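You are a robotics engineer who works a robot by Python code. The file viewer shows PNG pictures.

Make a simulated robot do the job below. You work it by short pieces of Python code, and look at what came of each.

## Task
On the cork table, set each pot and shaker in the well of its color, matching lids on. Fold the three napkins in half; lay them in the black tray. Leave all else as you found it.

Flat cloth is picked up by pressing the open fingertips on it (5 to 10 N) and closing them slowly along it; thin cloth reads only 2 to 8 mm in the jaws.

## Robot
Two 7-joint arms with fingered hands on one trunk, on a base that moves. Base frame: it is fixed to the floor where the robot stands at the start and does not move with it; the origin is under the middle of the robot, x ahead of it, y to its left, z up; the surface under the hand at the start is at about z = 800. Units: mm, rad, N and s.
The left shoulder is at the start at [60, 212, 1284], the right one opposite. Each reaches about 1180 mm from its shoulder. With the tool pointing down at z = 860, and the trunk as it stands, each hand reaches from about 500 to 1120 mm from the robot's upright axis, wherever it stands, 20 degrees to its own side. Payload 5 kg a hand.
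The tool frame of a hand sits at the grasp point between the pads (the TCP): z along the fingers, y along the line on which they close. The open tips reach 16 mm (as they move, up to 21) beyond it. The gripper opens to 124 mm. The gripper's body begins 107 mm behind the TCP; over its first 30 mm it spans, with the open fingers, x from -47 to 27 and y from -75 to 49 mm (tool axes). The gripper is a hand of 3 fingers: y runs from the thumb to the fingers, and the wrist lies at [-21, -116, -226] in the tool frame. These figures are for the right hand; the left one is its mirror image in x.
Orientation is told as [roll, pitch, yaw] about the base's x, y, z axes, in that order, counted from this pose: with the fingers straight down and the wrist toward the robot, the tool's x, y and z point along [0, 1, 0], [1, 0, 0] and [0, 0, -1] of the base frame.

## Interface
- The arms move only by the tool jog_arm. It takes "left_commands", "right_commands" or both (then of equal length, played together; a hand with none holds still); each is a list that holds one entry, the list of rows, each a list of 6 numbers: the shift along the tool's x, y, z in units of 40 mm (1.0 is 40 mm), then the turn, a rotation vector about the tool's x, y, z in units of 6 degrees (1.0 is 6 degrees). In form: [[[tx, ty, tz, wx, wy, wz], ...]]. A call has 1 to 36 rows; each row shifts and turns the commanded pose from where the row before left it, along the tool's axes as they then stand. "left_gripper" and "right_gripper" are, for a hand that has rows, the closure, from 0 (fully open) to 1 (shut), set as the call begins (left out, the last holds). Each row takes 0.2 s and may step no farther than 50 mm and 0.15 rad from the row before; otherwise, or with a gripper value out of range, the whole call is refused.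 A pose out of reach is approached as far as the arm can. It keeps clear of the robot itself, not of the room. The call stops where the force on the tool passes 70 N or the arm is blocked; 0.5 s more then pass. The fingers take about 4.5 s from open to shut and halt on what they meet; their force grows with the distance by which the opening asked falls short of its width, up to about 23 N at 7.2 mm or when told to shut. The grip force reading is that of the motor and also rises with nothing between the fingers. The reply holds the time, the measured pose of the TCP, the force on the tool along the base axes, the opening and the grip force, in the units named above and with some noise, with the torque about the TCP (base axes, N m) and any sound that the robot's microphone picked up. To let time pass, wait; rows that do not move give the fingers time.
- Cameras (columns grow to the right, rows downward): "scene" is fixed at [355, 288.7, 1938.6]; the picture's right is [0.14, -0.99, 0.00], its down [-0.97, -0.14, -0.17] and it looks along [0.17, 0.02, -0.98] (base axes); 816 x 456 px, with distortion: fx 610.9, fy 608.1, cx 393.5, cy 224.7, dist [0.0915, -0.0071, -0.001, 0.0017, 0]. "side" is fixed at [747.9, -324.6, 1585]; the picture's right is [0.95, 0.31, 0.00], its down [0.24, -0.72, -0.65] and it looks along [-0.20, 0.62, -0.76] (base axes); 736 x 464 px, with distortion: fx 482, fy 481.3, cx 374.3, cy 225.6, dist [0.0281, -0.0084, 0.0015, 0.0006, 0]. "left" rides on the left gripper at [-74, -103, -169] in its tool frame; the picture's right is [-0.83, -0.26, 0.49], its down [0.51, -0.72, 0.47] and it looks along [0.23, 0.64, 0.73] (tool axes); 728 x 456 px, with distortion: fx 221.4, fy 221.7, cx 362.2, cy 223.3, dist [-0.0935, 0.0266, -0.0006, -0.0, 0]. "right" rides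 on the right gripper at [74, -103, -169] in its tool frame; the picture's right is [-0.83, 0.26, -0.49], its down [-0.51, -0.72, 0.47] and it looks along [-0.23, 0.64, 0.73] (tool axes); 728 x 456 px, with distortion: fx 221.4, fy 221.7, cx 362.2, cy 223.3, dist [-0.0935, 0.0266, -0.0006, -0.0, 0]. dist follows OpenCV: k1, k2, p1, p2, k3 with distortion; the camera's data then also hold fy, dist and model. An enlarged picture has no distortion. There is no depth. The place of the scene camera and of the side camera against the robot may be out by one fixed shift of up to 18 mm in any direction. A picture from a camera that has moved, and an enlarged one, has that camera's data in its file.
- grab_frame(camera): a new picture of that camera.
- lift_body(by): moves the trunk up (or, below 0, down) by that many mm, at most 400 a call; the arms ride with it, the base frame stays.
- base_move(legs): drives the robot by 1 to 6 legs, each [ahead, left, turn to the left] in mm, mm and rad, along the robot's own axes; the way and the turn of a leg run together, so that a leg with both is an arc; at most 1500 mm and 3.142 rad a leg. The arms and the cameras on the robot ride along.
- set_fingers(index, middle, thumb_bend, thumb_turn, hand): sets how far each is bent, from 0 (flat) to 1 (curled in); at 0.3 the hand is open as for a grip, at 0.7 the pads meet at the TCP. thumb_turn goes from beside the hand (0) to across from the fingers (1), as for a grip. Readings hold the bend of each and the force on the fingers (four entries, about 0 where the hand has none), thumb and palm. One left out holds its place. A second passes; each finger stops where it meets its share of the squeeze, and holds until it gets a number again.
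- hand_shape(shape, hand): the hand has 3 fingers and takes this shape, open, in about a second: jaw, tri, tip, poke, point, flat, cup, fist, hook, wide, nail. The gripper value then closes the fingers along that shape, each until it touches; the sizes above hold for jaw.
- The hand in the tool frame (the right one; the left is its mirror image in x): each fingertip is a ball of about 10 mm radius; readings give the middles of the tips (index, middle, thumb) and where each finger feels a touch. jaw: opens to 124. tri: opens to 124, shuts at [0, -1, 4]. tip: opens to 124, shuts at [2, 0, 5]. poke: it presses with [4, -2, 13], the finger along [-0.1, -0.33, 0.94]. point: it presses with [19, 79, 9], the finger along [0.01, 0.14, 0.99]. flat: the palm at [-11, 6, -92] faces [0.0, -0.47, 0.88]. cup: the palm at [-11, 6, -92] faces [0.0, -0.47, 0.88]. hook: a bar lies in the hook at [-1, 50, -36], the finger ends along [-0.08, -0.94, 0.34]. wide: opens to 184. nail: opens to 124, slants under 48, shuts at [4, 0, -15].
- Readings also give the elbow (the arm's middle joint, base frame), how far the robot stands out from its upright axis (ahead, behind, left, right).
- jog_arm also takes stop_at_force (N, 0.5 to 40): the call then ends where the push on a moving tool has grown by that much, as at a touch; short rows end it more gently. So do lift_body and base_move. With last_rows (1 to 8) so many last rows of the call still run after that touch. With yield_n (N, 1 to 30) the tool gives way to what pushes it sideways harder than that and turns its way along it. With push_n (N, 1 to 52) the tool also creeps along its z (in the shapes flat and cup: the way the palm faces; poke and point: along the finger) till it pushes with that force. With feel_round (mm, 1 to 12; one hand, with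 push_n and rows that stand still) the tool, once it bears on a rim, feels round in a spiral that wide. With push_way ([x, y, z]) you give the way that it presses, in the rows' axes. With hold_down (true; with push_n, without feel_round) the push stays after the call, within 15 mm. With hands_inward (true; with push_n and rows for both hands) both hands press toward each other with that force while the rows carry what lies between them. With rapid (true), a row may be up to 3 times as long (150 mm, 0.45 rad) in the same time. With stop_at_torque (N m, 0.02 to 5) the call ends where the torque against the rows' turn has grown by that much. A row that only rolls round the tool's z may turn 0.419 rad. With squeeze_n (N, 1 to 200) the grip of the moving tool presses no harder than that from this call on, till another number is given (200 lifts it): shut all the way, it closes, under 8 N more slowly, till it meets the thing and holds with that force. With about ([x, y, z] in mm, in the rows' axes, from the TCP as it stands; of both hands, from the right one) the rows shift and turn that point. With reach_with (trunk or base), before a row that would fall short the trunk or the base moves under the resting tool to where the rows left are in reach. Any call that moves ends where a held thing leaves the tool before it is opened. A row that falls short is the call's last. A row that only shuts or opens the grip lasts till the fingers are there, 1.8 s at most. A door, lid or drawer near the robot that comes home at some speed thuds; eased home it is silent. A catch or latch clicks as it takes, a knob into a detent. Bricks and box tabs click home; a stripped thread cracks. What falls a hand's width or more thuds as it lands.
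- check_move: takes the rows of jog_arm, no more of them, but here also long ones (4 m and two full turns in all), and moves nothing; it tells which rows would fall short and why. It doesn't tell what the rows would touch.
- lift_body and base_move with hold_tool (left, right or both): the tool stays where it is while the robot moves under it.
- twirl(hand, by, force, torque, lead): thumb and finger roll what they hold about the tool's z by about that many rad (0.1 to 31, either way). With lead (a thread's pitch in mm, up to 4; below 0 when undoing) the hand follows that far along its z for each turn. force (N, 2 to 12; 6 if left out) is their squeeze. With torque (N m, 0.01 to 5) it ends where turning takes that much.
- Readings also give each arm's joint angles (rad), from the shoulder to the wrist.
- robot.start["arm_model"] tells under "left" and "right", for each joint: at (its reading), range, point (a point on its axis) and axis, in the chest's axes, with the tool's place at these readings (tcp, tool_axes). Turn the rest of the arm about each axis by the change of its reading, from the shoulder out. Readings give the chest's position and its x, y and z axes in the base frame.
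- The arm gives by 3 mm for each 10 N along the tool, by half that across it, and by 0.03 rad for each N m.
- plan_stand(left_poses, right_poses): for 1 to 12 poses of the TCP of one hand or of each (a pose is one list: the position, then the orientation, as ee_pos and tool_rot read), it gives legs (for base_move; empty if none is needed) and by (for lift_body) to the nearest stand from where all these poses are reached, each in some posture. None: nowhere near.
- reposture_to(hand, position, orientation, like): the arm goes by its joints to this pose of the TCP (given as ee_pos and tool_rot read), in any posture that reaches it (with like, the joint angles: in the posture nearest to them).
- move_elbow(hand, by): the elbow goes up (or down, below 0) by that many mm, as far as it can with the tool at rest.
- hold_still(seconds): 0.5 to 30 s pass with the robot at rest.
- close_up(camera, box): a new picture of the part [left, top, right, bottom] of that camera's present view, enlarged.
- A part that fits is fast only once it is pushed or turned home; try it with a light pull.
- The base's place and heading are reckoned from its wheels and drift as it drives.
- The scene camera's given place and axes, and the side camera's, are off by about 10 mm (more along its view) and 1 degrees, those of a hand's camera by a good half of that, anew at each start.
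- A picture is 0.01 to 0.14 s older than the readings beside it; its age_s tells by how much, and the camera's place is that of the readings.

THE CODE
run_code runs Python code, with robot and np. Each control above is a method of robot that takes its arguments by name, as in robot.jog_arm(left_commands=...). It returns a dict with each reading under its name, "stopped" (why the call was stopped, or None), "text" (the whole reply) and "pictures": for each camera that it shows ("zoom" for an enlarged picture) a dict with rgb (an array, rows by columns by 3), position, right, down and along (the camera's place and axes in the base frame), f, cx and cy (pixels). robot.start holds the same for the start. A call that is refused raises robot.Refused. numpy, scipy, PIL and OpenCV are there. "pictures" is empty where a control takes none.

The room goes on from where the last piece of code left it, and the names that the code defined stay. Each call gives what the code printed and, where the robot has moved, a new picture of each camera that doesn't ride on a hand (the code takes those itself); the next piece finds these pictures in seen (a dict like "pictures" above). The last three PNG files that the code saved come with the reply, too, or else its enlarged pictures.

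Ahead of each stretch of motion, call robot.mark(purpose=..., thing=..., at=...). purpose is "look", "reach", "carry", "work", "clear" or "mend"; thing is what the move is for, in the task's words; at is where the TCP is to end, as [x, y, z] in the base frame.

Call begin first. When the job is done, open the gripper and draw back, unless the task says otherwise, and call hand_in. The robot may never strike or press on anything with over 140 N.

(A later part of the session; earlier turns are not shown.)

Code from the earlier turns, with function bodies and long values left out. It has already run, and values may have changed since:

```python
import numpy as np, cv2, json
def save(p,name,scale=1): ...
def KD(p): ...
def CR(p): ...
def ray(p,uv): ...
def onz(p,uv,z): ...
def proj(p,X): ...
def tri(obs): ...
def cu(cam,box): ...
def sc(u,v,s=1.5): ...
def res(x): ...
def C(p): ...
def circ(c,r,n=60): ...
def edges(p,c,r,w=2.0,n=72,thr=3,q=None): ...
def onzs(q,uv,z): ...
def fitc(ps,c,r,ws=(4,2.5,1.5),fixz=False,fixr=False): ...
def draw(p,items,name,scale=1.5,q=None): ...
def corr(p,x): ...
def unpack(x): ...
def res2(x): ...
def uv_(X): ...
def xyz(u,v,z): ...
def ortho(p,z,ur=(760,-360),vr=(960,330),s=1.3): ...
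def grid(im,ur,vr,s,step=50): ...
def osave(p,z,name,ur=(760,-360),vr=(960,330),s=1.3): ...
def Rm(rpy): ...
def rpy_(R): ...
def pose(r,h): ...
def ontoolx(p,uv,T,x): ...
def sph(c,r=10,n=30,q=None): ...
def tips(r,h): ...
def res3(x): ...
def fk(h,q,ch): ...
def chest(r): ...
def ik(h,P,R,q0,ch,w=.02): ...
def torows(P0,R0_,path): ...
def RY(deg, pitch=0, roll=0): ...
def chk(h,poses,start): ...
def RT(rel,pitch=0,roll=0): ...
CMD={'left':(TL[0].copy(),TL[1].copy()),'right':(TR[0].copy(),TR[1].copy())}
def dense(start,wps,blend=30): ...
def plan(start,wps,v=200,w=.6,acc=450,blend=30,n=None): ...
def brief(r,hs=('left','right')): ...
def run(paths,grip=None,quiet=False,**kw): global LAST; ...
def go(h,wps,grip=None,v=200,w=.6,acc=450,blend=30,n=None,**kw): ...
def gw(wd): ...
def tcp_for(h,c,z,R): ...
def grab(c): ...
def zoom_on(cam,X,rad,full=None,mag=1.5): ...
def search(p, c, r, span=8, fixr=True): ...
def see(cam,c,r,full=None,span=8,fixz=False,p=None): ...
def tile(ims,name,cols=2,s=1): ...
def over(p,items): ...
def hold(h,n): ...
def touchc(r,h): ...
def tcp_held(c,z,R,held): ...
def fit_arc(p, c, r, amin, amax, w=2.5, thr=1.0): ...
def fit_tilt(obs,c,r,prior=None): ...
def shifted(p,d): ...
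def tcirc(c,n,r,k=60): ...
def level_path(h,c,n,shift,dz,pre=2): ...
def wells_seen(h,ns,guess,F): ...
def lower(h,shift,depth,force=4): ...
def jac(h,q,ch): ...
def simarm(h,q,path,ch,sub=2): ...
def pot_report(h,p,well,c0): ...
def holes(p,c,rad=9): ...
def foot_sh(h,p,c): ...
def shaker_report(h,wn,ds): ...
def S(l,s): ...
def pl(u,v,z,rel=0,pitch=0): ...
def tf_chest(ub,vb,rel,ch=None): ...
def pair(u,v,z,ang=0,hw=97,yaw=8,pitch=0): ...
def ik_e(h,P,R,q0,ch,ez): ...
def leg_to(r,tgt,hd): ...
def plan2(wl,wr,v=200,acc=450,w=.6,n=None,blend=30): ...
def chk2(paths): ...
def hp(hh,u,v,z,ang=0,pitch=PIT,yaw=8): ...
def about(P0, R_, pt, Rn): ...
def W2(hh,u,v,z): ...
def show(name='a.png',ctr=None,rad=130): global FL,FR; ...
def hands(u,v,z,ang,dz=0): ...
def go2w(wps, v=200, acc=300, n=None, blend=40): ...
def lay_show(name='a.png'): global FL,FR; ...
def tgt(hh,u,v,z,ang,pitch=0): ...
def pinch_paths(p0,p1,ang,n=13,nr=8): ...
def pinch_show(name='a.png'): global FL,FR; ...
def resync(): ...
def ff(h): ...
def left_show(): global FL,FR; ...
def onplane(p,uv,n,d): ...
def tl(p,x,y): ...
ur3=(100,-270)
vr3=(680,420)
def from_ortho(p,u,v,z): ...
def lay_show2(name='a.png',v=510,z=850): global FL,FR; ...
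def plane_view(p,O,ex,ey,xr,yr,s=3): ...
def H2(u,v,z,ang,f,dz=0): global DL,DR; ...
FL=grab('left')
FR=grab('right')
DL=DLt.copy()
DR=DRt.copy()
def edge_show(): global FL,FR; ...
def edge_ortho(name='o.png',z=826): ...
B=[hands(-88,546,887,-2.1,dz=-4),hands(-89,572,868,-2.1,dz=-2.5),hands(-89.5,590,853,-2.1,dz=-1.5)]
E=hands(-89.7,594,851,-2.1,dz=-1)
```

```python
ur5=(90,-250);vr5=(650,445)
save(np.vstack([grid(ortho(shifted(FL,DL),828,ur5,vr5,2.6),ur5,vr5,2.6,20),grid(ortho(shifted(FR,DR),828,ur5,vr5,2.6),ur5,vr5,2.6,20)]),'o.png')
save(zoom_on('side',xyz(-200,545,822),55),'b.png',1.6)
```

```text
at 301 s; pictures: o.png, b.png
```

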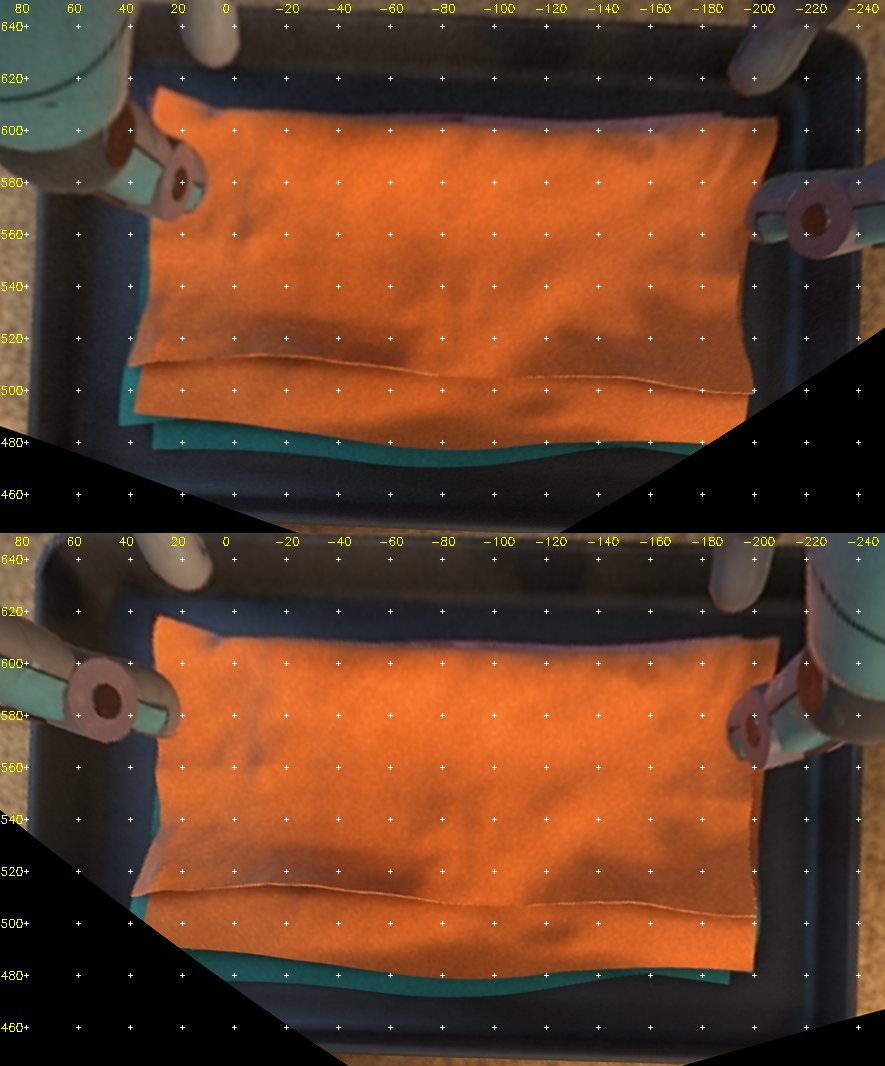

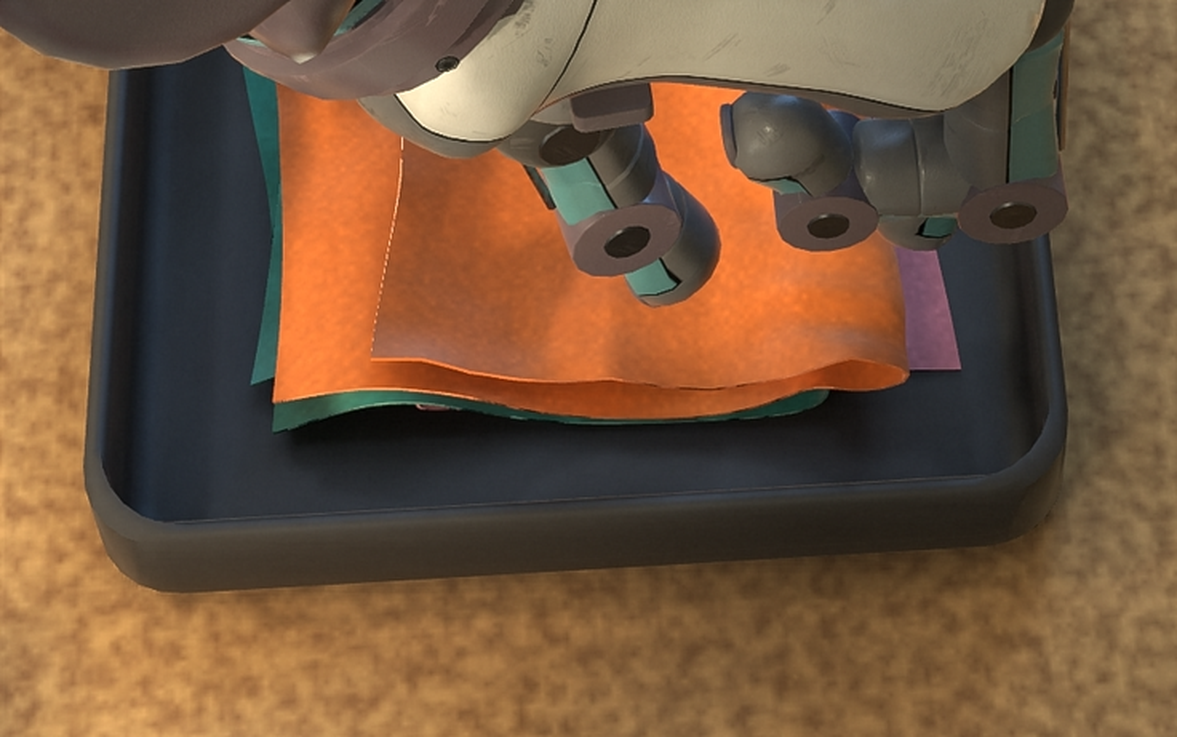

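```python
resync()
L1=(CMD['left'][0]+[0,0,55],CMD['left'][1],40); R1_=(CMD['right'][0]+[0,0,55],CMD['right'][1],40)
L2=hp('left',120,420,985,ang=-2.1,pitch=0); R2_=hp('right',-215,425,985,ang=-2.1,pitch=0)
paths=plan2([L1,L2],[R1_,R2_],v=130,acc=200)
paths={h:p+[p[-1]]*3 for h,p in paths.items()}
c=chk2(paths); print(len(paths['left']),c)
if 'every row is in reach' in c:
    robot.mark(purpose='clear',thing='orange napkin',at=L2[0].tolist())
    r=run(paths,grip=0)
    zt=zoom_on('scene',xyz(-82,546,815),150,mag=1.1); osave(zt,820,'o.png',ur3,vr3,3)
    tile([zoom_on('scene',xyz(92,790,850),130,mag=1.1)['rgb'],zoom_on('side',xyz(92,790,850),150,mag=1.2)['rgb'],zoom_on('left',xyz(92,790,850),170,mag=1.2)['rgb'],zoom_on('side',xyz(-82,546,820),130,mag=1.2)['rgb']],'a.png')
    S2=grab('scene'); save(np.vstack([robot.start['pictures']['scene']['rgb'],S2['rgb']]),'b.png',1.3)
```

```text
17 every row is in reach
t 304.1 stopped: None []
  left uvz [120.1 421.5 986.7] err [1.3 0.6 1.7] [-0.002, 0.016, -0.002] F [0.3, -0.3, -0.4] w 111.0 gf 0.1 [0.1, 0.1, 0.0, 0.0, 0.1, 0.0] elbow [ 585.9  364.5 1101.1] q [1.539, 0.346, -1.354, 2.206, 0.623, -1.81, 1.415]
  right uvz [-215.4  424.7  985.1] err [-0.1 -0.5  0.1] [-0.0, -0.004, -0.003] F [-0.5, -0.1, 0.0] w 118.6 gf 0.0 [0.1, 0.1, 0.0, 0.1, 0.0, 0.1] elbow [-447.4  -72.6 1308.1] q [1.468, 1.7, -1.299, 2.239, 1.091, -0.798, 0.654]
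at 311 s; pictures: scene, side, o.png, a.png, b.png
```

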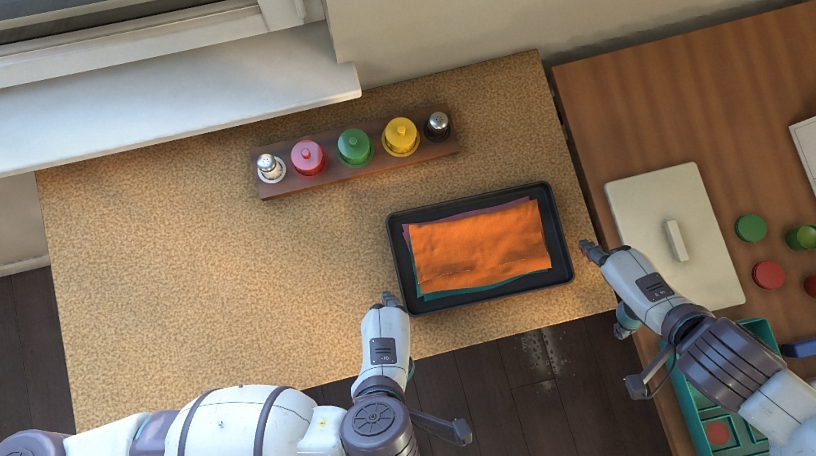

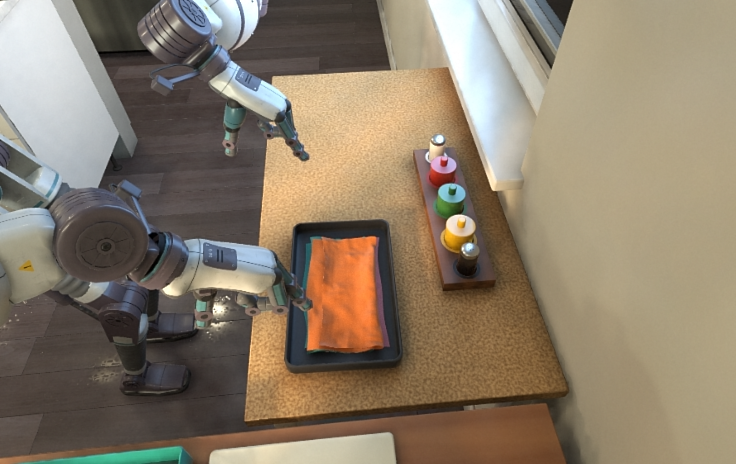

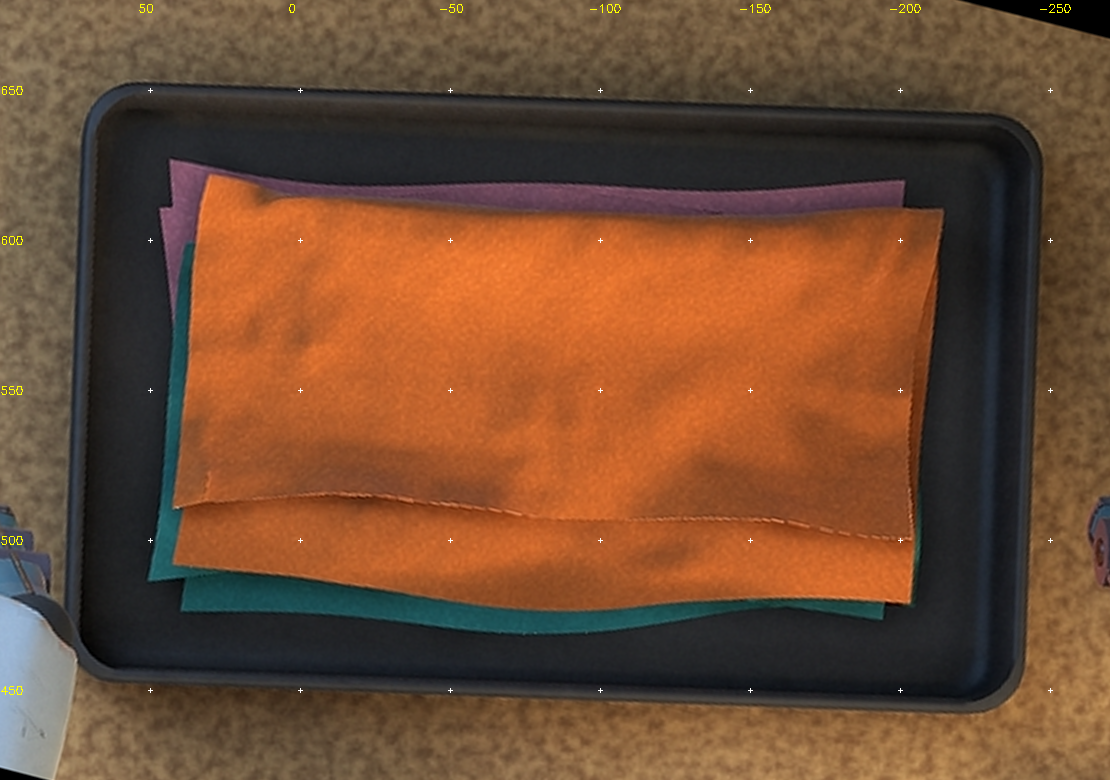

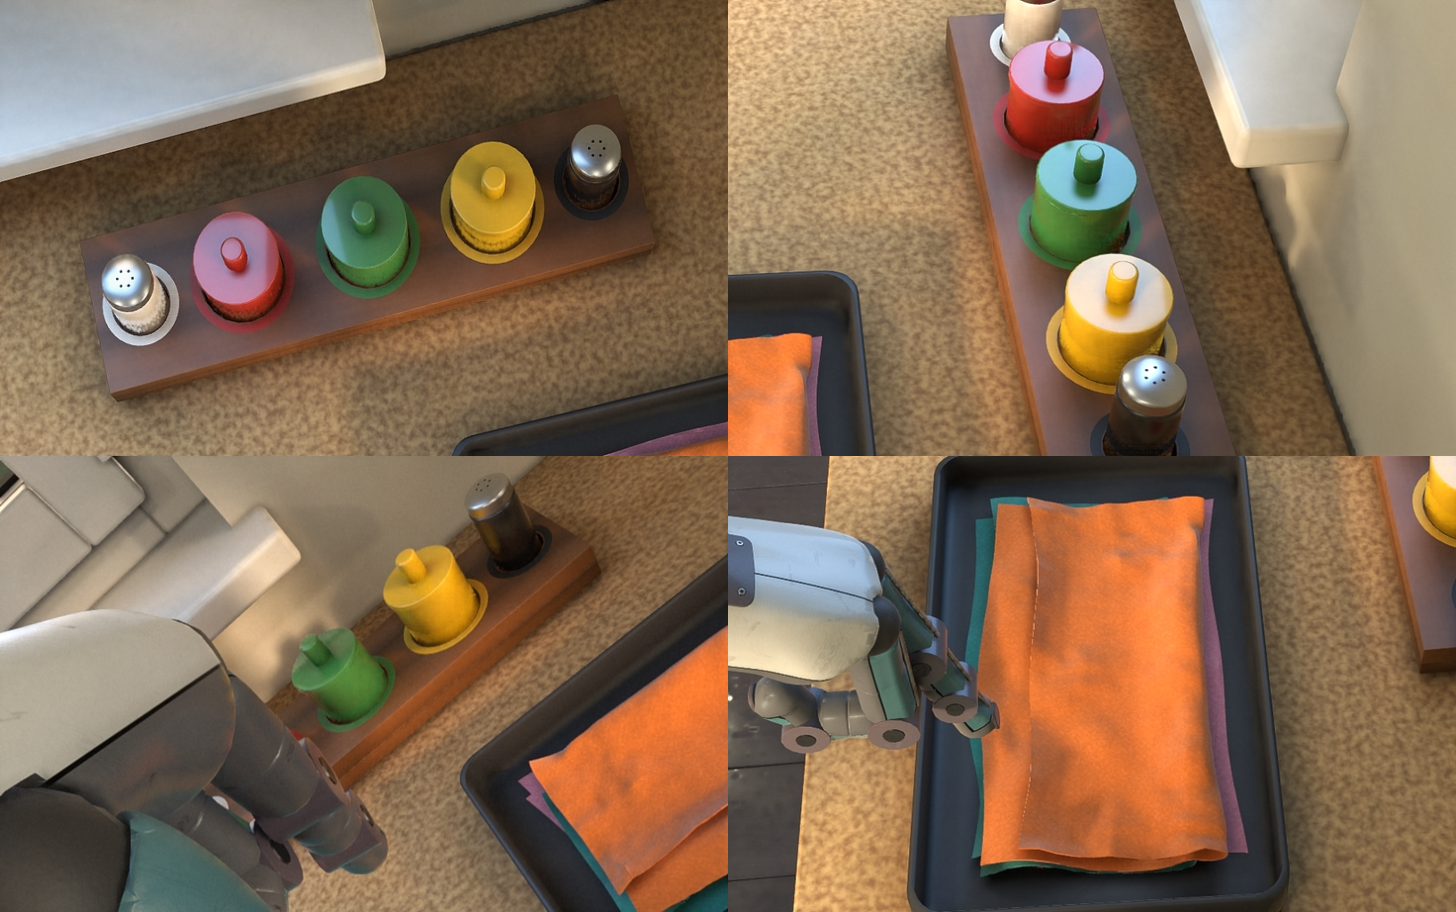

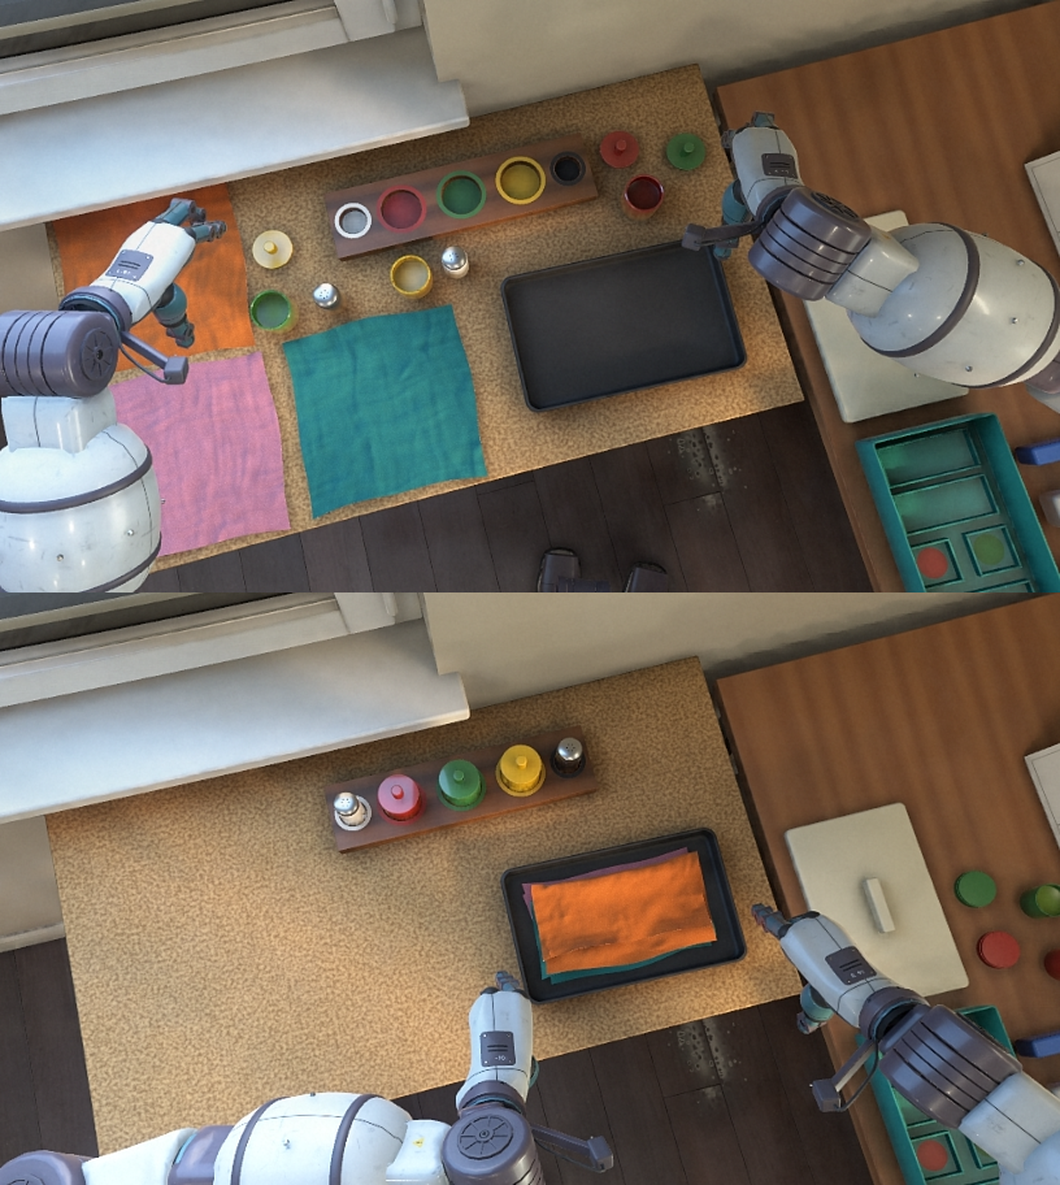

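Request:
hand_in()

```text
Handed in.
```

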